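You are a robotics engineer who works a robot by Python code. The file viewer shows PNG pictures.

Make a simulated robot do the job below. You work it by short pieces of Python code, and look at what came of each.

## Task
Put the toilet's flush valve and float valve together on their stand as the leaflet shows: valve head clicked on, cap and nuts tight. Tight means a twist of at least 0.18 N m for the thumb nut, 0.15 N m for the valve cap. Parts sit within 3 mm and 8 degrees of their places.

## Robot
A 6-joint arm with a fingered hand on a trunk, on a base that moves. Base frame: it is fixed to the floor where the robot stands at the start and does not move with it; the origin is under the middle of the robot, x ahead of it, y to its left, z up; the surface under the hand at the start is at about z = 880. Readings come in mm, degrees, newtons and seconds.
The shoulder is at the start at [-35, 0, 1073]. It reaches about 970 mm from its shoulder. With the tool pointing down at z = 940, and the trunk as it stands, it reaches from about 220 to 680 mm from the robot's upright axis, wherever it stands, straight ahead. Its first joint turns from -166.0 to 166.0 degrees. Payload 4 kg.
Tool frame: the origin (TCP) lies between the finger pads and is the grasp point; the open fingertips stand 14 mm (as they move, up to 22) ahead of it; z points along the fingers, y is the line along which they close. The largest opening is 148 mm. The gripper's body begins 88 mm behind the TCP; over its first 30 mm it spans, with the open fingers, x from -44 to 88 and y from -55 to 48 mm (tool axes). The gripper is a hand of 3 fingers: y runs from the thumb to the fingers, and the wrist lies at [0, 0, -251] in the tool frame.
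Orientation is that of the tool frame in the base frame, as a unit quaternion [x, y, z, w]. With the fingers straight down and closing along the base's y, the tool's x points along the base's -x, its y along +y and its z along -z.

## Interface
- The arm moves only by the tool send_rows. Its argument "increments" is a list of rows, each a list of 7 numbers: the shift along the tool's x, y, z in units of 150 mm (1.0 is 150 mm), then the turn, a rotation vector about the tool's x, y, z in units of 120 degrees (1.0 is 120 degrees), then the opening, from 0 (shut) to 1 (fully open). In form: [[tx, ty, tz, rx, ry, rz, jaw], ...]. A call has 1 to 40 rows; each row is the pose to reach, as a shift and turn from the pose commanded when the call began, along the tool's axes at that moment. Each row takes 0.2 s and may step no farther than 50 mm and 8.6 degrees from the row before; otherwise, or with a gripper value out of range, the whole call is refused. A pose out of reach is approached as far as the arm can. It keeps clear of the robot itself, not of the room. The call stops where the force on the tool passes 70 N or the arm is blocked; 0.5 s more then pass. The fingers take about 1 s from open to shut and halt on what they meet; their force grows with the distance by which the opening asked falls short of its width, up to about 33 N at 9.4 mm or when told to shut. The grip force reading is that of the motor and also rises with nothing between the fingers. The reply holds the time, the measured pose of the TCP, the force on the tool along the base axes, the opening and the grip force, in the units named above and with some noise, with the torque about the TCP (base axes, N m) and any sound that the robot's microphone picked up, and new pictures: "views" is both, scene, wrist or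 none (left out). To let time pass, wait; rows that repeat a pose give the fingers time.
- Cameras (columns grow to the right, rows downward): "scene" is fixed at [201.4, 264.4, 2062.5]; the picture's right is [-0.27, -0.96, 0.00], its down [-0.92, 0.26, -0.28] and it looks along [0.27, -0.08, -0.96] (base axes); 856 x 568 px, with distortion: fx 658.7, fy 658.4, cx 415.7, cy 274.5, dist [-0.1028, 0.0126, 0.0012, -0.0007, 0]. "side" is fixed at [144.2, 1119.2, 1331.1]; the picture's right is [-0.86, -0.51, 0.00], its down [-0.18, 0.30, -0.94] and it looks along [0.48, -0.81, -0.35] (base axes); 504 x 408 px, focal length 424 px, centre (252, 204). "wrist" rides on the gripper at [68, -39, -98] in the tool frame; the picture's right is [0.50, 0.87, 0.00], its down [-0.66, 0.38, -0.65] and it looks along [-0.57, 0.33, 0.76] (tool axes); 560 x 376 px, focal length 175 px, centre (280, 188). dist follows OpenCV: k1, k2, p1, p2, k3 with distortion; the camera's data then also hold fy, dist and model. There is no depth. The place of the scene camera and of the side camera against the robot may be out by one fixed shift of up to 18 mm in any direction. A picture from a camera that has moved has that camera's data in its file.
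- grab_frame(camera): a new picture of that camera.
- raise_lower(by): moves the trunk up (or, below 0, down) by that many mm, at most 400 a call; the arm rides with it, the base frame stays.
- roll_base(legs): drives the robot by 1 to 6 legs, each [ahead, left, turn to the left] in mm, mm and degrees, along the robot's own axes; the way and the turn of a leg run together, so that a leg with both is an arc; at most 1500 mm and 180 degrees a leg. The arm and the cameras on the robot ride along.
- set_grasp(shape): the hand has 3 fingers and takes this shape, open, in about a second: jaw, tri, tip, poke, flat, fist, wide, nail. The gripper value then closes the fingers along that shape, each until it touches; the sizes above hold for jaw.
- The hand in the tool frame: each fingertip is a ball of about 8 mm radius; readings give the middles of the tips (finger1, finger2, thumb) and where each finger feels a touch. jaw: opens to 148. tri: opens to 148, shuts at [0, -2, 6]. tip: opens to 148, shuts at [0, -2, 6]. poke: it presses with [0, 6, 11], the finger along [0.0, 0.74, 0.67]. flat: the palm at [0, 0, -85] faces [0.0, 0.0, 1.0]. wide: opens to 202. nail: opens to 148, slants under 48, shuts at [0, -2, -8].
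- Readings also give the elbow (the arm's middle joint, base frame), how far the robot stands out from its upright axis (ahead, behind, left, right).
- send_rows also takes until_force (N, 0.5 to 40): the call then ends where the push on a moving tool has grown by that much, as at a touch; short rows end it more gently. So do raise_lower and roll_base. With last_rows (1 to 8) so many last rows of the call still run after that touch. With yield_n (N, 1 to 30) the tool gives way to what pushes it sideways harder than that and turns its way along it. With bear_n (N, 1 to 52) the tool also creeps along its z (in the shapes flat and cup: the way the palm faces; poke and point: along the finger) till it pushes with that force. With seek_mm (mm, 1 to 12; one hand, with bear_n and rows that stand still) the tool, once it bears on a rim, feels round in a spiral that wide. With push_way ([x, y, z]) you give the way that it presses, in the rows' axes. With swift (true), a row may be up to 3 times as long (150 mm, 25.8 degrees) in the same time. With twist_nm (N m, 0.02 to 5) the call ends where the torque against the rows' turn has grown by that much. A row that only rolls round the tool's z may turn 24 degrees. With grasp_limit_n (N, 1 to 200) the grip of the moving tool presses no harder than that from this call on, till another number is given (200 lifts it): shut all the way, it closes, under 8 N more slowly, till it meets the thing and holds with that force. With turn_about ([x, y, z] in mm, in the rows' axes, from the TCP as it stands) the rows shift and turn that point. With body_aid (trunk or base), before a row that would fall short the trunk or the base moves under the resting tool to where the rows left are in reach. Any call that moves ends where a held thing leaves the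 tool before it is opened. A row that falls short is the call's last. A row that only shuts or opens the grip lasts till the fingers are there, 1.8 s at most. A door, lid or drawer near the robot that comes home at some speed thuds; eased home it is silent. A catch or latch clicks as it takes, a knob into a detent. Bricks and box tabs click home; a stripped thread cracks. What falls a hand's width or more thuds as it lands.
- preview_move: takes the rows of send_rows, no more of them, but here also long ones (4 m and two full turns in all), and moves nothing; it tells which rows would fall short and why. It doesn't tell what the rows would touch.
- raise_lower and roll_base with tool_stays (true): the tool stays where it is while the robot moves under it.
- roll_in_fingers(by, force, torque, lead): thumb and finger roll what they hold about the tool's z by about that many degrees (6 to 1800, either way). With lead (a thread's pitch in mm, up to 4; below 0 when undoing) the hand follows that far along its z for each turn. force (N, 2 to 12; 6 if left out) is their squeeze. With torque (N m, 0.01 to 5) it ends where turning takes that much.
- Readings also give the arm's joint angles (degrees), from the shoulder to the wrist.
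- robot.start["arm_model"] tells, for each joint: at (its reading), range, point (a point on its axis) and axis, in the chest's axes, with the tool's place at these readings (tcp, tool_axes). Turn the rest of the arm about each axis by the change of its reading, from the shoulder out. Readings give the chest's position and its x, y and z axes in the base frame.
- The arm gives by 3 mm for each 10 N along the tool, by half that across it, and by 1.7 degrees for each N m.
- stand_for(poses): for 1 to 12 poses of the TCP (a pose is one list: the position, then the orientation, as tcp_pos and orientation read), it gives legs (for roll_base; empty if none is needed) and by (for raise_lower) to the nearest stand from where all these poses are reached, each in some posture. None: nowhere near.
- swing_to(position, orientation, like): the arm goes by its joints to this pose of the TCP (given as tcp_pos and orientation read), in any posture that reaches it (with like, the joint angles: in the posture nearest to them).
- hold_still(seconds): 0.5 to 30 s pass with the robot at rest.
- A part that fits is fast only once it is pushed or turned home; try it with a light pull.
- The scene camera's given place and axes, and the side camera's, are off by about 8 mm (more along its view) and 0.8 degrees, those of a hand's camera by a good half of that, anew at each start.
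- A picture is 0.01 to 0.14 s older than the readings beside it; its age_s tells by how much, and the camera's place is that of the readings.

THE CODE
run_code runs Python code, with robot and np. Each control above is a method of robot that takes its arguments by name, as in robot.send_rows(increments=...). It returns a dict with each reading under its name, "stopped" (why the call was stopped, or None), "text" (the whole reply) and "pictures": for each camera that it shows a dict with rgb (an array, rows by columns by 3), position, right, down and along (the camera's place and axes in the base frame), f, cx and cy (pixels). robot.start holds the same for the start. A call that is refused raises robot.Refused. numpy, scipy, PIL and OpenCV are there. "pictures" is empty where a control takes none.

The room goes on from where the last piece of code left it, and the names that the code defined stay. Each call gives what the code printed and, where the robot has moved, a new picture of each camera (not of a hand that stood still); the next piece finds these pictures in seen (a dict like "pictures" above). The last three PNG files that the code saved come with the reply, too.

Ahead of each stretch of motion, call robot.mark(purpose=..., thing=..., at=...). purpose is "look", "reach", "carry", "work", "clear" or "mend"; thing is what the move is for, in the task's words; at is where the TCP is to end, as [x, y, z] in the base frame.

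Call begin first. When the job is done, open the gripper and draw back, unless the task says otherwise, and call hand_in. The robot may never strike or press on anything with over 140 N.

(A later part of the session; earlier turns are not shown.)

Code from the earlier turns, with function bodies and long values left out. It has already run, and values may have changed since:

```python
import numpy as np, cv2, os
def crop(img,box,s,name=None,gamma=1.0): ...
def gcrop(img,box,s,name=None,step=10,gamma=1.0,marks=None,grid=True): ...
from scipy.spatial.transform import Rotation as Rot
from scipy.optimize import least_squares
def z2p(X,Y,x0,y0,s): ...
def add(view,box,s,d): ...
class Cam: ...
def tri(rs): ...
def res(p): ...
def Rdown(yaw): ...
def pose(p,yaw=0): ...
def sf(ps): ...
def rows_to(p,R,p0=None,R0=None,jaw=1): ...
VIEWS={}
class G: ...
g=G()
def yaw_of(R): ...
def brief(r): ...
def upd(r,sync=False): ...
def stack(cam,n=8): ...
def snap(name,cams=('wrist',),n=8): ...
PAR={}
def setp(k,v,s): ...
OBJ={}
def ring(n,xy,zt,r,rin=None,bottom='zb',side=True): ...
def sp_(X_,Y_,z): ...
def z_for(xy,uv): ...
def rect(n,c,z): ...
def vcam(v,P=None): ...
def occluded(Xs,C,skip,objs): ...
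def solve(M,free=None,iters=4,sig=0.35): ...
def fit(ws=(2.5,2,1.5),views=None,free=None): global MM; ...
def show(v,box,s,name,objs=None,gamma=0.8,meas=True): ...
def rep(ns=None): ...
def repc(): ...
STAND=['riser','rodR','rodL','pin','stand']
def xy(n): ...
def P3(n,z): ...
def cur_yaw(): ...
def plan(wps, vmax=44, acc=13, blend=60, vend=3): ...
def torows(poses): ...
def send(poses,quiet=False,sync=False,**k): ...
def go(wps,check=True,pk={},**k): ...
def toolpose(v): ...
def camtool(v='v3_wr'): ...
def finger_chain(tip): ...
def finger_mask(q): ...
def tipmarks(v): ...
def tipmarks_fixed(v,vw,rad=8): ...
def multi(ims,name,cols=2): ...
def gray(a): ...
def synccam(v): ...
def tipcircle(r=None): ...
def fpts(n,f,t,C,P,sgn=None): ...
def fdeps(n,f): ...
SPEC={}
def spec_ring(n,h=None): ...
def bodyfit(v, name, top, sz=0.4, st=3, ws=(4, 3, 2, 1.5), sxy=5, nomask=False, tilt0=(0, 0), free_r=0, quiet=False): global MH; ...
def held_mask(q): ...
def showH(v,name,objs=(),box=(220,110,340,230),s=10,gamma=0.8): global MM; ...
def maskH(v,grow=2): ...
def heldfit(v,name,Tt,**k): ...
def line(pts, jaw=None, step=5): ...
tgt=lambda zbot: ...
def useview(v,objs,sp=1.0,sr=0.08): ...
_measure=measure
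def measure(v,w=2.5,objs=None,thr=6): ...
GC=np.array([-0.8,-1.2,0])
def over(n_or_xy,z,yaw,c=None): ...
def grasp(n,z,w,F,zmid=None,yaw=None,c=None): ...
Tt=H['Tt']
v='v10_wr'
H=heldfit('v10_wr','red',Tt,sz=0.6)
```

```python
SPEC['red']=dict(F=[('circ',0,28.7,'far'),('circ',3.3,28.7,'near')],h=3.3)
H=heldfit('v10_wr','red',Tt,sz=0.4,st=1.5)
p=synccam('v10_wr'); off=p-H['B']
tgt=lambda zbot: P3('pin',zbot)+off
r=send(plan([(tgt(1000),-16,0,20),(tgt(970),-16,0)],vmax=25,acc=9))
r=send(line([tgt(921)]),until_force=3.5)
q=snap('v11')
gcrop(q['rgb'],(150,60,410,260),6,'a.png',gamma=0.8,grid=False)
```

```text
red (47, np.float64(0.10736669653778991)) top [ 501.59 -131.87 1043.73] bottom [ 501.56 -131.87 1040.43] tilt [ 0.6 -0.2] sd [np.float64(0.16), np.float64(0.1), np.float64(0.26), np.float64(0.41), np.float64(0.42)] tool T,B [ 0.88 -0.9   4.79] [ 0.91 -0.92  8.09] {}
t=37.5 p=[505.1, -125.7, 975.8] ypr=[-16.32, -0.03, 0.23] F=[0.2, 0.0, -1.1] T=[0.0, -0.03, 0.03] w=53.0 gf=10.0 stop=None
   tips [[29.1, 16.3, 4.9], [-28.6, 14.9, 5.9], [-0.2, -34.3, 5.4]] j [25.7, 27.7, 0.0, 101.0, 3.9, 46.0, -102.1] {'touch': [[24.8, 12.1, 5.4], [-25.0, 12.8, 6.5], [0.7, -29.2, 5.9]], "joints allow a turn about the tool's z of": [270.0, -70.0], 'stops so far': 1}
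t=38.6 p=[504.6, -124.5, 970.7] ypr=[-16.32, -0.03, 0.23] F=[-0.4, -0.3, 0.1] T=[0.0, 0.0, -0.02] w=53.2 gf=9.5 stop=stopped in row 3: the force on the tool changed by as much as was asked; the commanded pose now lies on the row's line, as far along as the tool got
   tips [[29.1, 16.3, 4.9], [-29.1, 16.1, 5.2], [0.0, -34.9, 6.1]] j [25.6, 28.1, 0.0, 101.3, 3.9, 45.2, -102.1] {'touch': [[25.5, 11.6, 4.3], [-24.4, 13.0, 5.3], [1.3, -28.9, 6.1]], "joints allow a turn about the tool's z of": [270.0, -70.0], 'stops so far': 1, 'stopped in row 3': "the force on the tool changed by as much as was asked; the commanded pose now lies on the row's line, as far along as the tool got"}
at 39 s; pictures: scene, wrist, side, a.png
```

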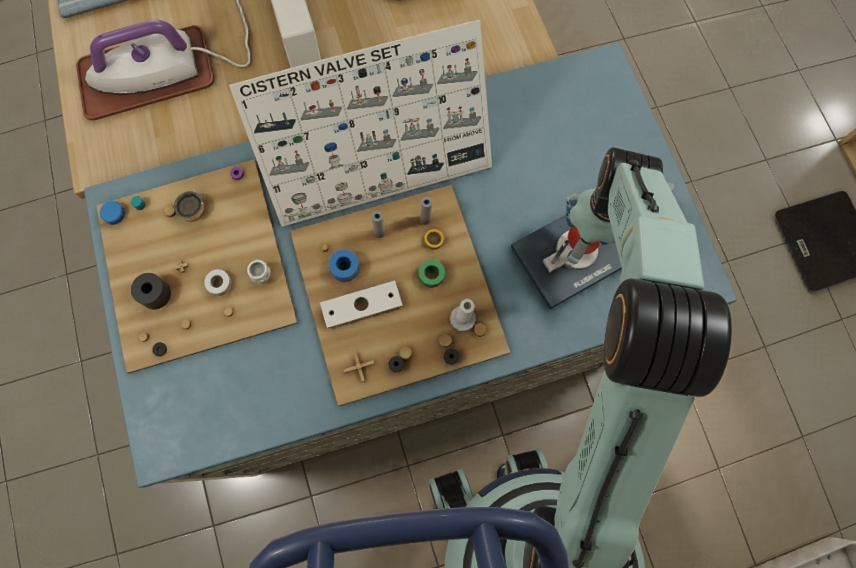

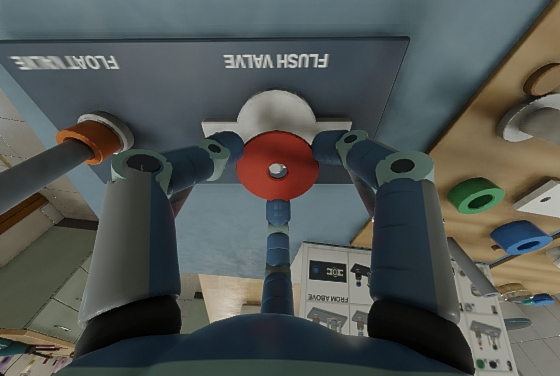

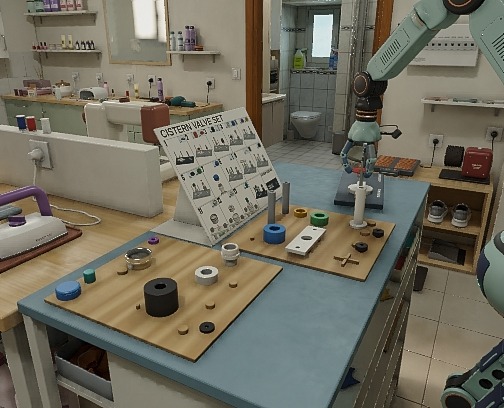

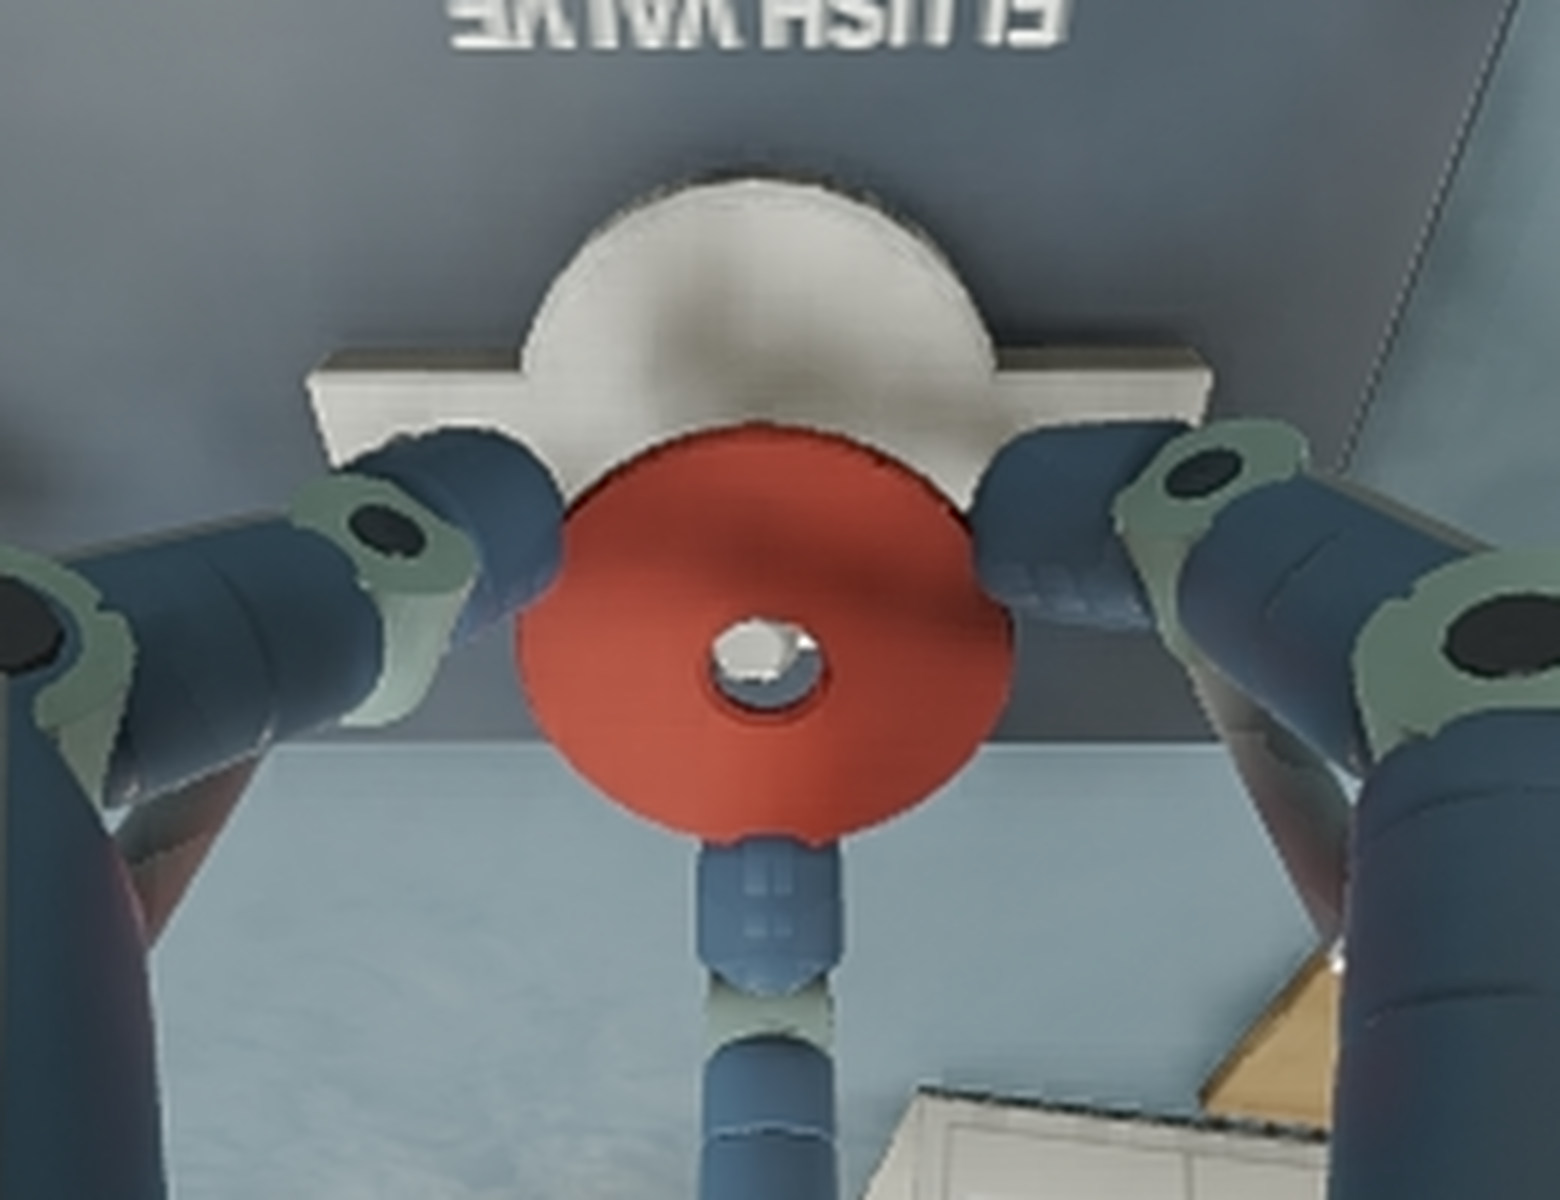

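```python
useview('v11_wr',STAND); VIEWS['v11_wr']['polys']=VIEWS['v10_wr']['polys']
fit((4,3,2,1.5)); rep(STAND)
for v in ('v10_wr','v11_wr'): print(np.round([PAR[f'{v}{i}'] for i in range(6)],2),toolpose(v)[0],np.round(yaw_of(toolpose(v)[1]),2))
H=heldfit('v11_wr','red',[0.88,-0.9,4.79],sz=0.4,st=1.5)
showH('v11_wr','a.png',STAND,box=(150,40,410,230),s=6)
showH('v11_wr','b.png',['pin'],box=(255,150,300,190),s=28)
print(robot.preview_move(increments=[[0,0,0,0,0,0,0]])['text']); print(g.r['text'])
```

```text
fit 4 (9226, np.float64(0.19660431602804207)); fit 3 (9201, np.float64(0.18641264937921048)); fit 2 (9119, np.float64(0.17699623136512818)); fit 1.5 (8980, np.float64(0.17064621832065158)); 
riser x=543.1(0.7) y=-290.1(0.6) z=1012.2(0.9) r=8.7(0.0) rf=20.1(0.1)
rodR x=515.8(0.7) y=-182.7(0.6) z=1024.9(0.9) r=3.8(0.0)
rodL x=488.7(0.6) y=-75.9(0.5) z=1025.0(1.0) r=3.6(0.1)
pin x=502.0(0.6) y=-129.1(0.6) z=963.1(1.0) r=5.5(0.1) rf=37.9(0.1)
stand x=517.0(0.7) y=-187.9(0.6) a=14.2(0.1) u=70.2(0.1) v=161.0(0.3)
[-0.23 -0.09 -0.34  0.   -0.    0.04] [ 502.76571525 -131.20052658 1048.35822091] [-16.16  -0.08   0.16]
[-0.19  0.15 -0.73 -0.03  0.01 -0.06] [ 504.32269574 -126.36216348  971.14517796] [-16.17  -0.1    0.17]
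red (46, np.float64(0.12694875734858585)) top [ 503.11 -127.08  966.48] bottom [ 503.09 -127.06  963.18] tilt [ 0.3 -0.3] sd [np.float64(0.17), np.float64(0.1), np.float64(0.28), np.float64(0.43), np.float64(0.43)] tool T,B [ 0.97 -1.04  4.66] [ 0.99 -1.04  7.96] {}
every row is in reach
fingertips at the last pose, as now bent (base frame): [[481.0, -102.0, 966.0], [536.0, -118.0, 966.0], [495.0, -159.0, 965.0]]
time: 38.6
tcp_pos: [504.6, -124.5, 970.7]
orientation: [0.142, 0.99, 0.002, 0.0]
ft_force: [-0.4, -0.3, 0.1]
wrist_torque: [0.0, 0.0, -0.02]
width: 53.2
gripper_force: 9.5
shape: jaw
fingertips: [[29.1, 16.3, 4.9], [-29.1, 16.1, 5.2], [0.0, -34.9, 6.1]]
touch: [[25.5, 11.6, 4.3], [-24.4, 13.0, 5.3], [1.3, -28.9, 6.1]]
joint angles: [25.6, 28.1, 0.0, 101.3, 3.9, 45.2, -102.1]
elbow: [265.0, -2.2, 1437.8]
joints allow a turn about the tool's z of: [270.0, -70.0]
trunk travel left (down, up): [-295.0, 21.0]
robot x, y, heading: [60.3, 88.9, 0.1]
stands out: [517.0, 260.0, 345.0, 289.0]
chest position: [11.9, 91.2, 1151.3]
chest axes: [[0.9944, 0.0, -0.106], [0.0, 1.0, 0.0], [0.106, 0.0, 0.9944]]
stops so far: 1
stopped in row 3: the force on the tool changed by as much as was asked; the commanded pose now lies on the row's line, as far along as the tool got
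at 39 s; pictures: scene, wrist, side, a.png, b.png
```

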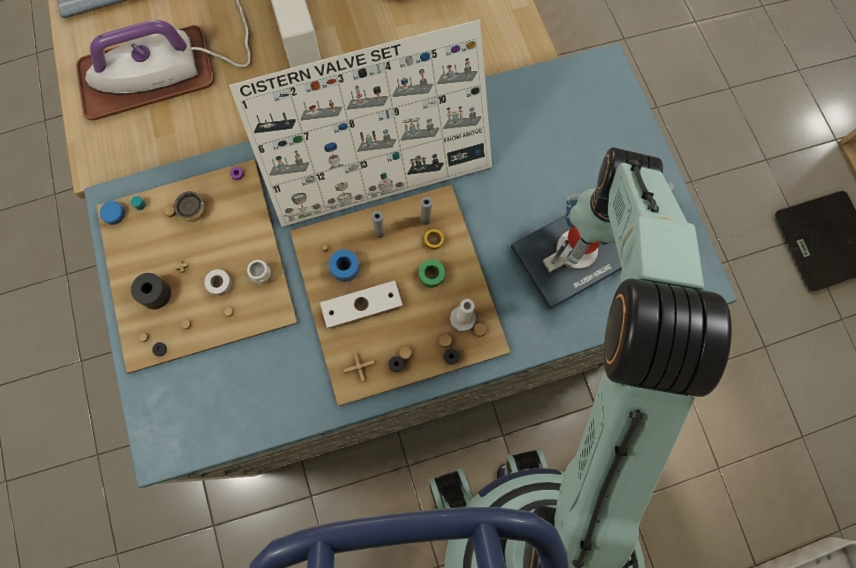

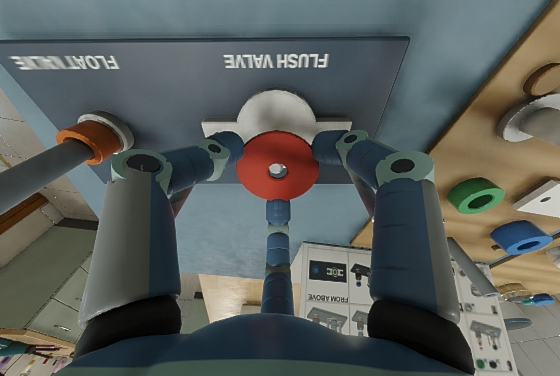

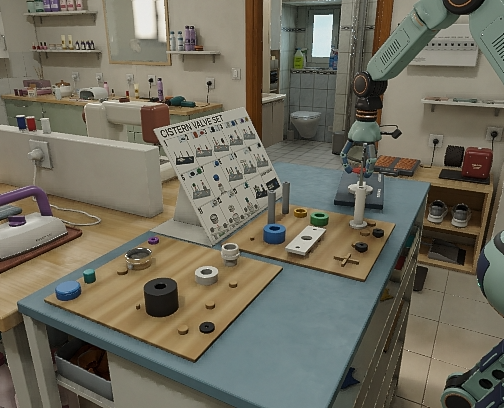

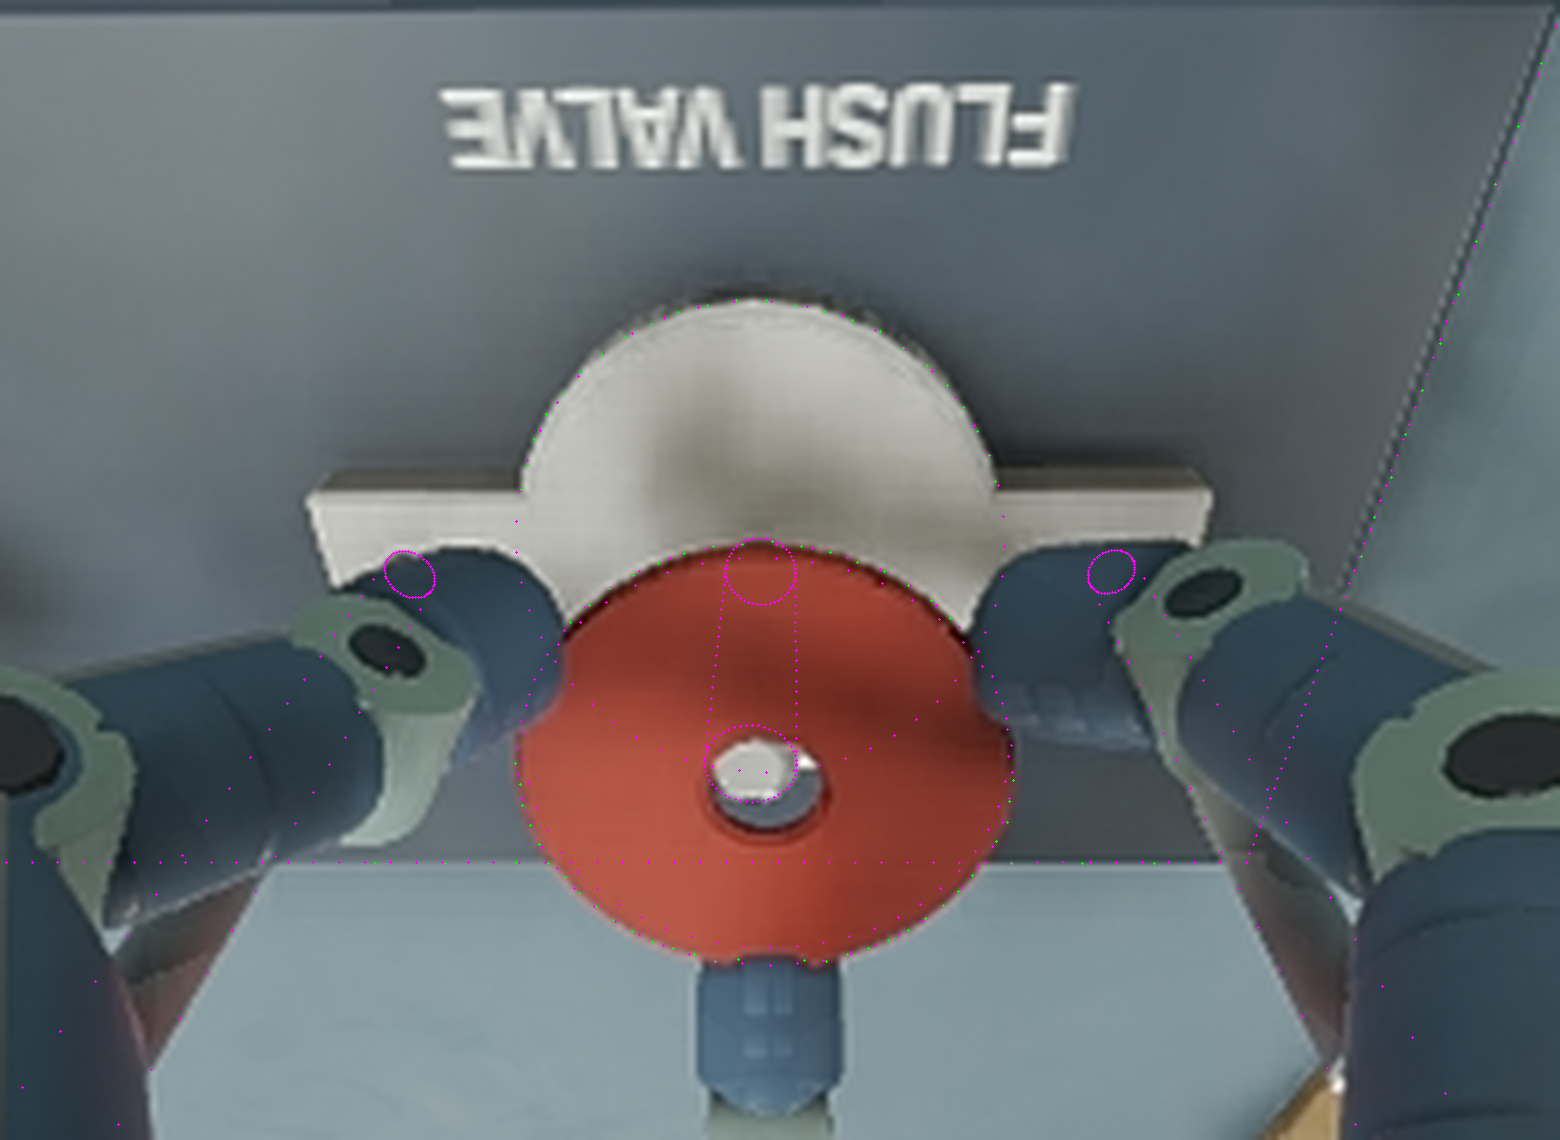

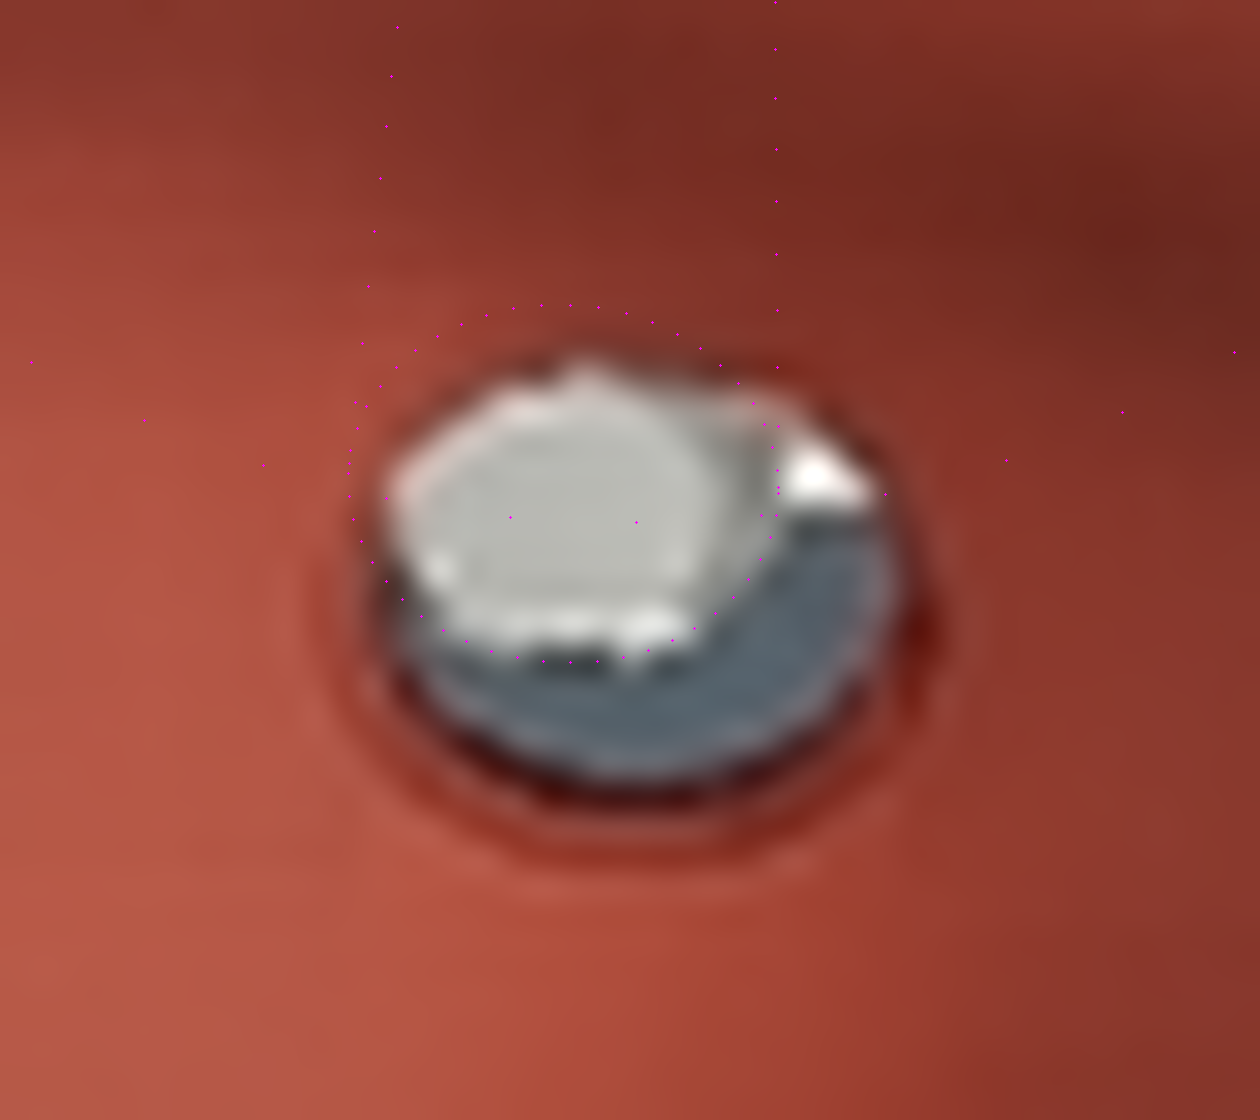

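```python
import re, json
def _tips(row):
    t=robot.preview_move(increments=[row])['text']; return np.array(json.loads(t.split('(base frame): ')[1].split('\n')[0]))
def cmdpose():
    j=g.jaw; A=[_tips([0,0,0,*rv,j]) for rv in ([0,0,0],[0,0,1.5],[1.5,0,0],[0,1.5,0])]
    p=np.mean(A,(0,1)); ex=(_tips([10,0,0,0,0,0,j])-A[0]).mean(0); ey=(_tips([0,10,0,0,0,0,j])-A[0]).mean(0)
    M=np.c_[ex,ey,np.cross(ex,ey)/1500]/1500; u,_,vt=np.linalg.svd(M); return p,Rot.from_matrix(u@vt)
DEV=[]
def sync(v=None):
    g.P,g.R=cmdpose(); g.yaw=cur_yaw()
    if v:
        p,R=toolpose(v); DEV.append((v,g.P.copy(),p-g.P)); print('cmd',np.round(g.P,2),np.round(yaw_of(g.R),2),'actual-cmd',np.round(p-g.P,2),np.round(yaw_of(R)-yaw_of(g.R),2))
        return p
p=sync('v11_wr')
d=np.r_[xy('pin')-H['B'][:2],0]; print(d)
e=g.P+d
r=send([(g.P+d*0.6+[0,0,1],g.R,0,g.yaw),(e+[0,0,0.5],g.R,0,g.yaw)]+[(e-[0,0,k],g.R,0,g.yaw) for k in (2,5,9,14,19,24,29,34,39,42)],until_force=6)
q=snap('v12'); useview('v12_wr',STAND); VIEWS['v12_wr']['polys']=VIEWS['v10_wr']['polys']
fit((4,3,2,1.5),views=['v12_wr'],free=lambda k:k.startswith('v12_wr')); p=sync('v12_wr')
show('v12_wr',(150,40,410,230),6,'a.png')
```

```text
cmd [ 504.58 -125.58  971.  ] [-1.599e+01  4.000e-02  1.000e-02] actual-cmd [-0.26 -0.78  0.15] [-0.18 -0.14  0.16]
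[-1.13662045 -2.06961487  0.        ]
t=41.5 p=[503.0, -127.9, 928.2] ypr=[-16.32, -0.03, 0.23] F=[-0.4, 0.1, -0.2] T=[-0.02, -0.01, 0.02] w=52.7 gf=9.8 stop=None
   tips [[30.0, 15.6, 4.8], [-29.1, 16.1, 5.2], [-0.1, -34.4, 6.1]] j [25.7, 32.4, 0.0, 102.3, 4.4, 40.0, -102.7] {'touch': [[26.1, 11.7, 4.6], [-23.6, 13.2, 6.3], [0.8, -29.5, 5.0]], "joints allow a turn about the tool's z of": [270.0, -70.0], 'stops so far': 1}
fit 4 (102, np.float64(1.2256757504950722)); fit 3 (96, np.float64(0.7534270447986648)); fit 2 (97, np.float64(0.2732153990777966)); fit 1.5 (105, np.float64(0.24145311670421726)); 
cmd [ 503.5  -127.67  929.  ] [-1.599e+01  4.000e-02  1.000e-02] actual-cmd [-0.76 -0.55  0.56] [-0.17  0.09  0.2 ]
at 42 s; pictures: scene, wrist, side, a.png
```

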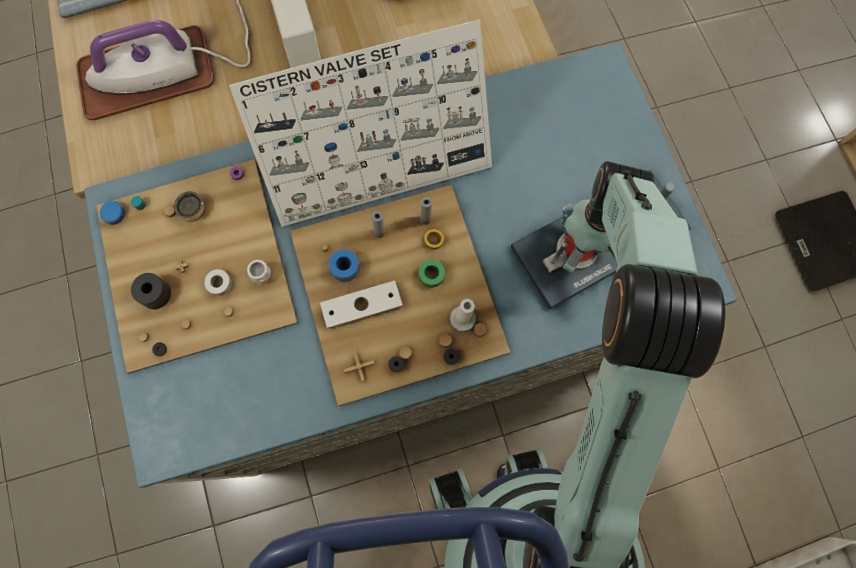

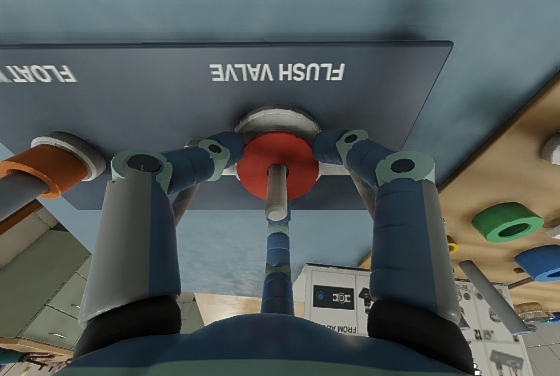

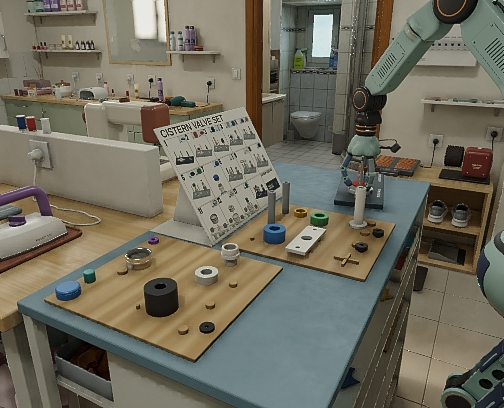

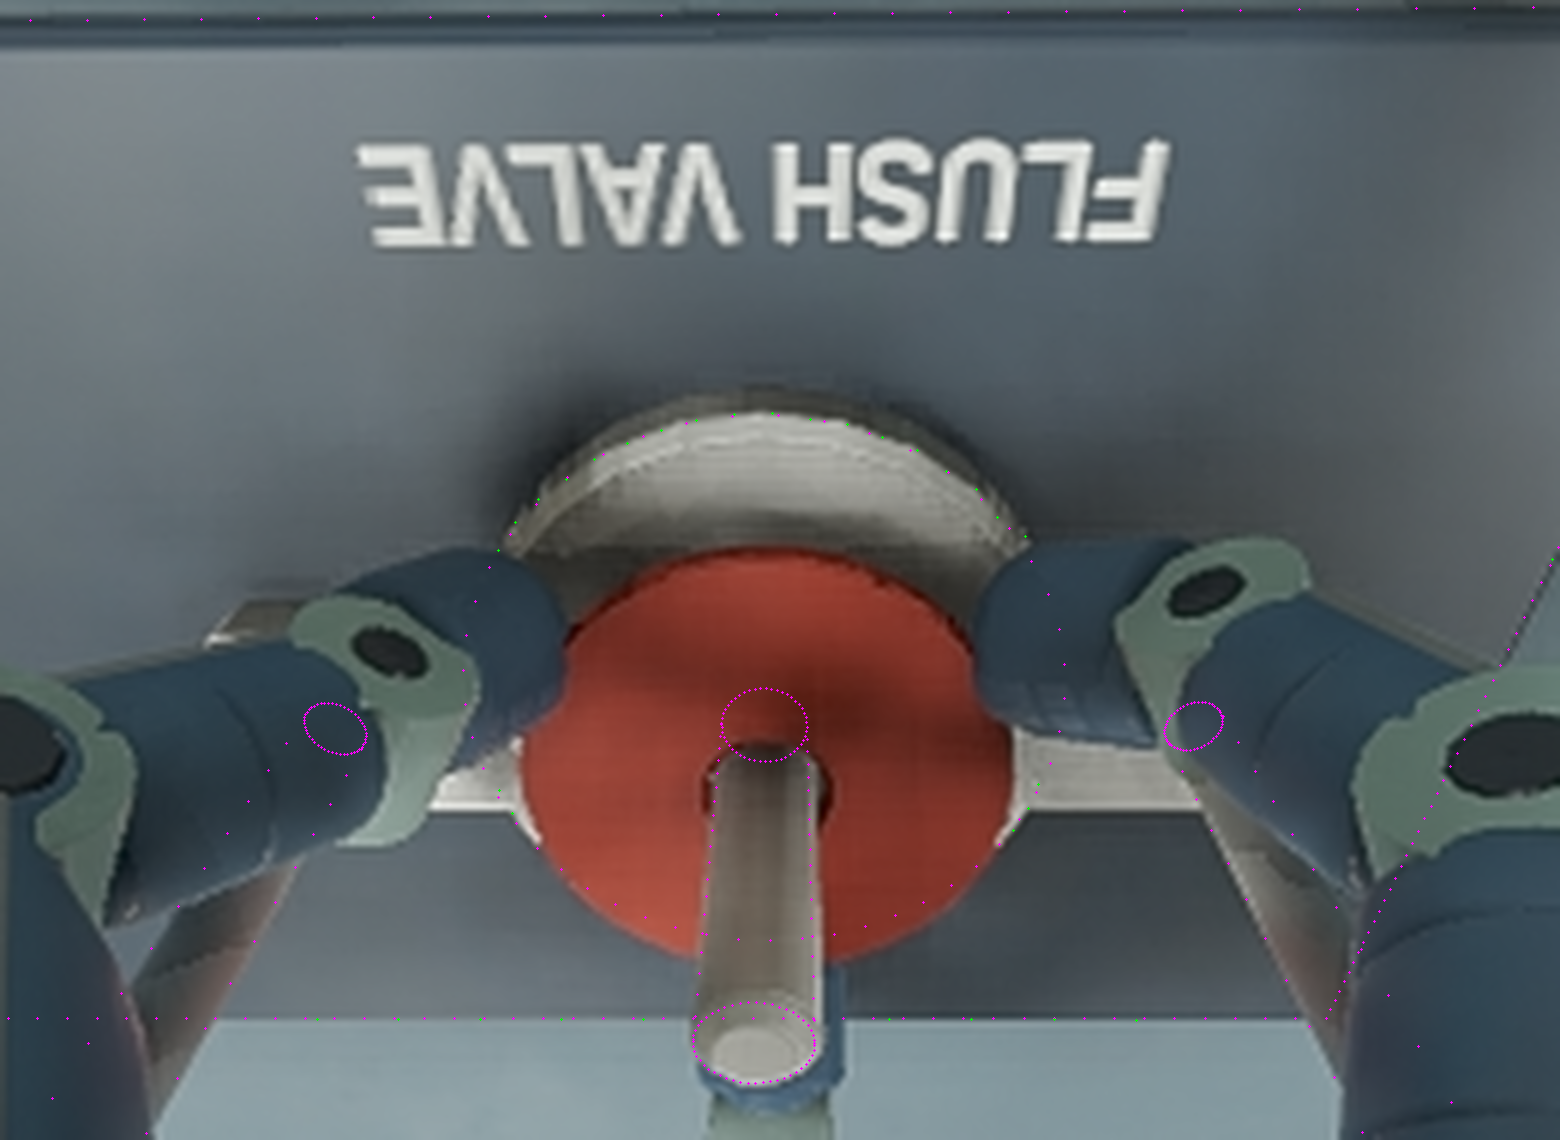

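```python
robot.mark(purpose='clear',thing='red seal',at=[503,-128,1090])
ps=[(g.P.copy(),g.R,72/148,g.yaw)]; g.jaw=72/148
ps+=plan([(np.r_[g.P[:2],1075],-16,72,25),([510,-40,1095],-10,80)])
r=send(ps)
robot.mark(purpose='reach',thing='black float of the float valve',at=[622,645,925])
r=upd(robot.roll_base(legs=[[-18,240,0]]),True); print(r['text']); sync()
q=snap('v13',('wrist','scene'))
gcrop(VIEWS['v13_sc']['rgb'],(500,160,700,320),7,'a.png',grid=False)
```

```text
t=44.7 p=[511.4, -39.3, 1094.2] ypr=[-9.87, -0.1, -0.12] F=[0.5, 0.5, -0.5] T=[0.04, 0.0, 0.0] w=79.1 gf=0.1 stop=None
   tips [[41.6, 25.1, 5.7], [-40.7, 24.4, 5.4], [0.0, -47.0, 5.6]] j [16.2, 15.0, 0.0, 99.2, 1.8, 59.9, -97.2] {"joints allow a turn about the tool's z of": [270.0, -70.0], 'stops so far': 1}
time: 47.7
tcp_pos: [493.3, 199.8, 1094.3]
orientation: [0.084, 0.996, -0.001, 0.001]
ft_force: [0.7, 0.5, -0.8]
wrist_torque: [-0.01, 0.01, 0.03]
width: 79.1
gripper_force: 0.0
shape: jaw
fingertips: [[41.6, 25.1, 5.7], [-40.7, 24.4, 5.4], [0.0, -47.0, 5.6]]
joint angles: [16.2, 15.0, 0.0, 99.1, 1.9, 60.0, -97.3]
elbow: [186.2, 291.2, 1484.8]
trunk travel left (down, up): [-295.0, 21.0]
robot x, y, heading: [38.9, 328.8, 0.2]
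stands out: [529.0, 260.0, 346.0, 260.0]
chest position: [-6.6, 329.0, 1150.9]
chest axes: [[0.9944, 0.004, -0.1059], [-0.0041, 1.0, -0.0003], [0.1059, 0.0007, 0.9944]]
stops so far: 1
at 48 s; pictures: scene, wrist, side, a.png
```

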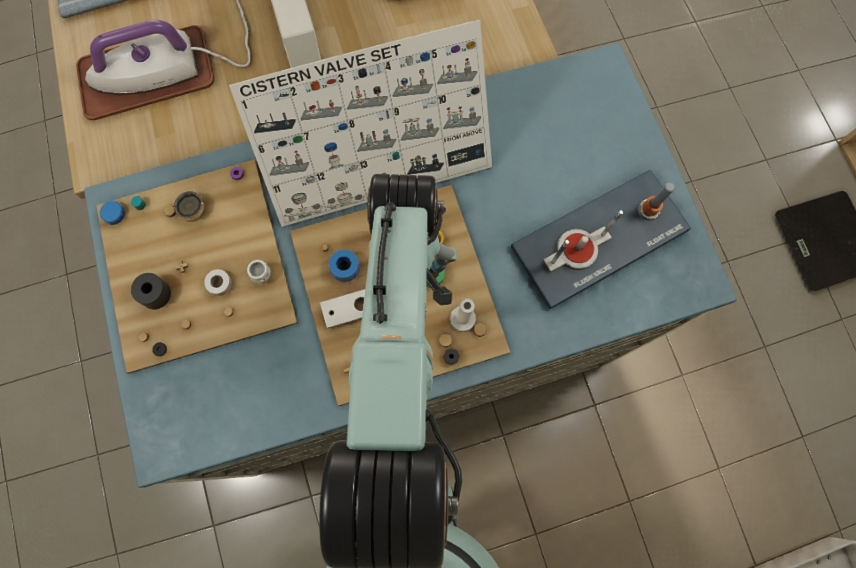

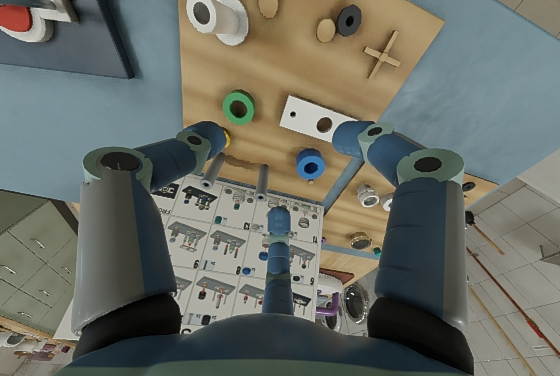

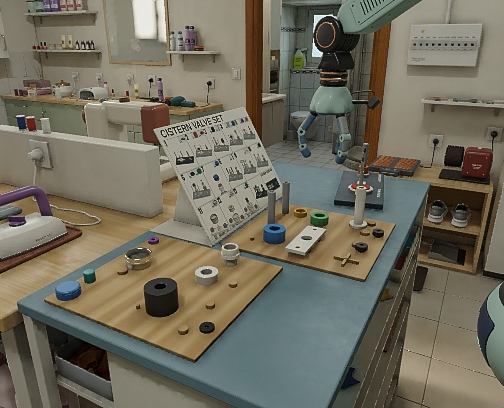

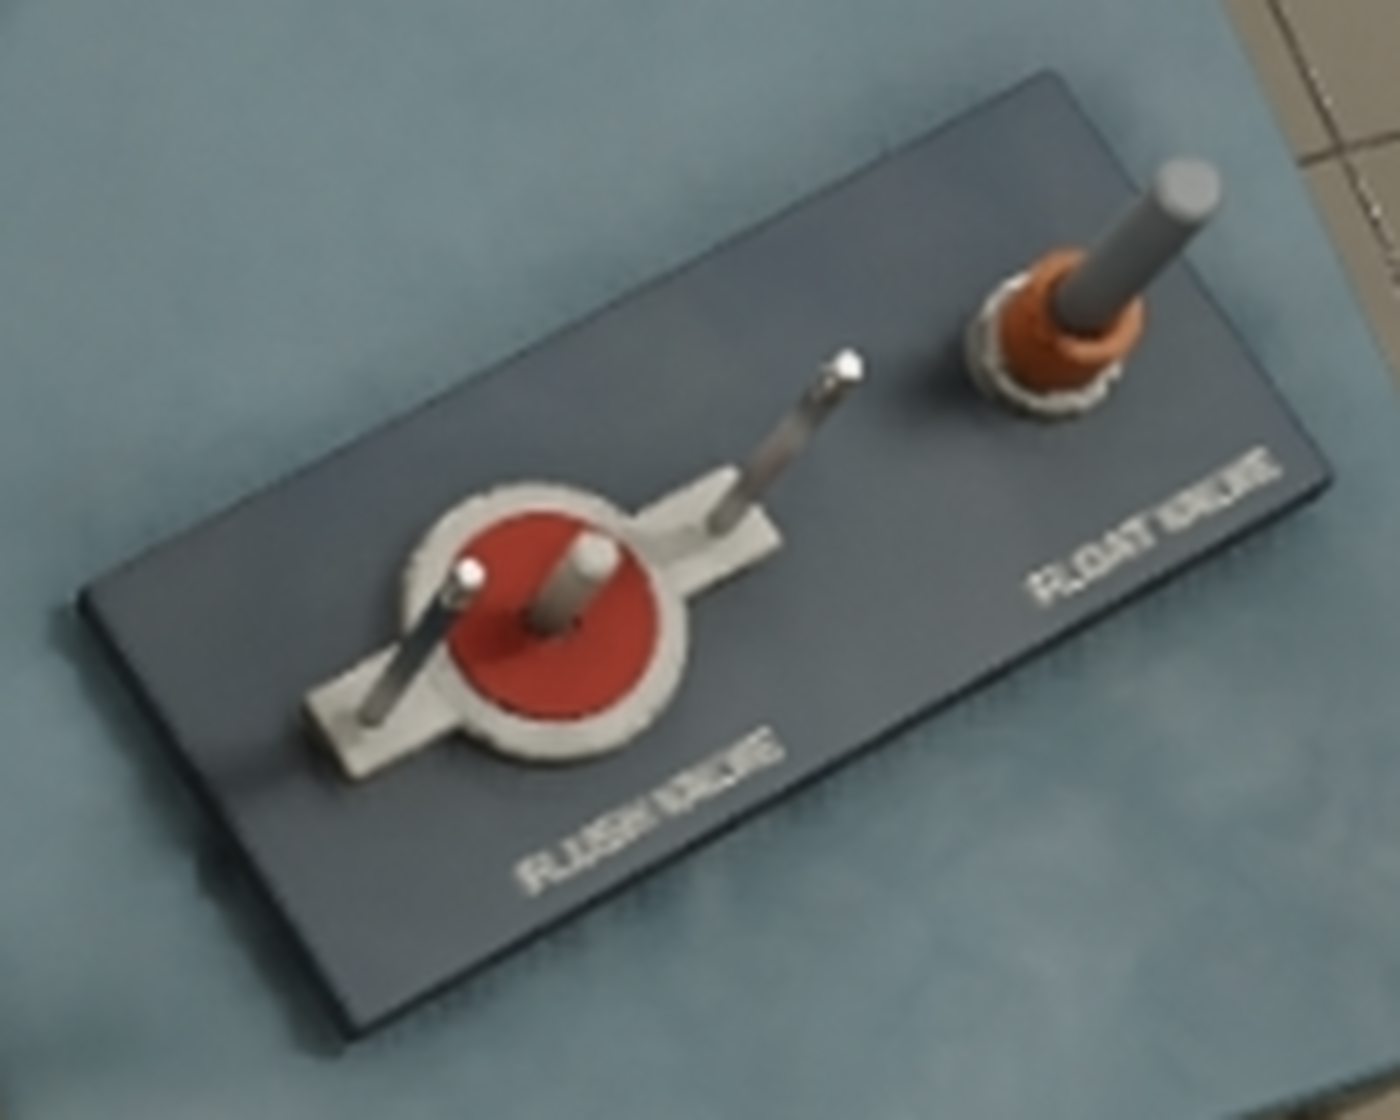

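```python
def standshift(v):
    # rigid shift of the stand in a scene picture, against the model
    keep=dict(PAR); M=measure(v,2.0,['riser','rodR','rodL','stand']); c=vcam(v); o_=xy('pin')
    def f(d):
        out=[]
        for m in M:
            Xs=fpts(m['n'],m['f'],m['t'],c.C,PAR); e=Xs[:,:2]-o_; a=np.radians(d[2]); Xs[:,:2]+=d[:2]+a*np.c_[-e[:,1],e[:,0]]
            out.append(((c.proj(Xs)-m['uv'])*m['nn']).sum(1)*np.sqrt(m['wt']))
        return np.concatenate(out)
    return np.round(least_squares(f,np.zeros(3),loss='cauchy',f_scale=0.3).x,2)
for v in ('v2_sc','v3_sc','v13_sc'): print(v,standshift(v))
useview('v13_wr',['green','plate','hL','hR','hC','blue','slA','slB','tube','nutA','head','RB','LB'])
fit((4,3,2,1.5),views=['v13_wr'],free=lambda k:k.startswith('v13_wr')); sync('v13_wr')
go([(over('bfloat',1040,0),0,80,70),(over('bfloat',975,0),0,80)])
q=snap('v14'); useview('v14_wr',['bfloat','dia','wring','head','cap','teal','purple','LB'])
fit((4,3,2,1.5)); repc(); rep(['bfloat','dia','wring','head','cap','teal','purple']); p=sync('v14_wr')
show('v14_wr',(100,0,500,320),4,'a.png')
```

```text
v2_sc [-0.03  0.04 -0.01]
v3_sc [-0.03  0.03 -0.01]
v13_sc [-0.08  0.08 -0.02]
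fit 4 (675, np.float64(0.21465436179863231)); fit 3 (673, np.float64(0.1960534718003119)); fit 2 (672, np.float64(0.19133558723316474)); fit 1.5 (659, np.float64(0.1877314980250774)); 
cmd [ 493.33  199.67 1094.  ] [-9.61 -0.07 -0.05] actual-cmd [ 0.14 -0.22  0.28] [-0.02  0.07  0.03]
t=51.4 p=[620.8, 646.4, 974.4] ypr=[-0.23, -0.11, 0.11] F=[-1.0, 0.3, -0.4] T=[-0.04, 0.01, 0.02] w=79.2 gf=0.0 stop=None
   tips [[41.6, 25.1, 5.7], [-40.7, 24.4, 5.4], [0.0, -47.0, 5.6]] j [-28.3, 53.4, 0.0, 51.5, -3.0, 69.6, -60.5] {"joints allow a turn about the tool's z of": [230.0, -110.0], 'stops so far': 1}
fit 4 (10527, np.float64(0.1994687219534993)); fit 3 (10487, np.float64(0.18918231375223246)); fit 2 (10413, np.float64(0.17994503773987056)); fit 1.5 (10260, np.float64(0.17199260993259669)); 
scene ['-2.34(1.08)', '-7.57(1.17)', '15.50(1.18)', '0.15(0.05)', '-0.12(0.05)', '1.12(0.05)']
side ['-8.05(1.14)', '0.75(1.00)', '11.58(1.19)', '0.45(0.03)', '-0.14(0.06)', '0.03(0.03)']
wrist ['1.20(0.43)', '3.52(0.62)', '5.57(0.76)', '0.02(0.03)', '0.48(0.05)', '0.37(0.05)']
{'zb': (np.float64(886.6), np.float64(0.9)), 'zs': (np.float64(896.5), np.float64(0.9)), 'zseat': (np.float64(909.6), np.float64(0.9)), 'zfl': (np.float64(908.3), np.float64(0.9))}
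bfloat x=620.3(0.8) y=644.1(0.7) z=930.5(0.9) r=28.7(0.1) ri=9.7(0.1)
dia x=516.0(0.7) y=652.3(0.7) z=887.8(0.9) r=13.0(0.1) ri=2.5(0.1)
wring x=609.7(0.7) y=525.0(0.7) z=903.7(0.9) r=22.9(0.0) ri=11.6(0.0)
head x=606.1(0.7) y=445.5(0.6) z=925.4(0.9) r=17.7(0.1) ri=13.2(0.1)
cap x=799.4(0.9) y=701.0(0.9) z=902.5(0.9) r=21.6(0.1)
teal x=804.7(0.9) y=647.9(0.8) z=906.9(0.9) r=10.5(0.1)
purple x=818.3(0.8) y=453.1(0.7) z=894.9(0.9) r=12.3(0.1) ri=5.1(0.2)
cmd [620. 646. 975.] [ 0.  0. -0.] actual-cmd [ 0.75  1.04 -0.81] [-0.24 -0.12  0.07]
at 51 s; pictures: scene, wrist, side, a.png
```

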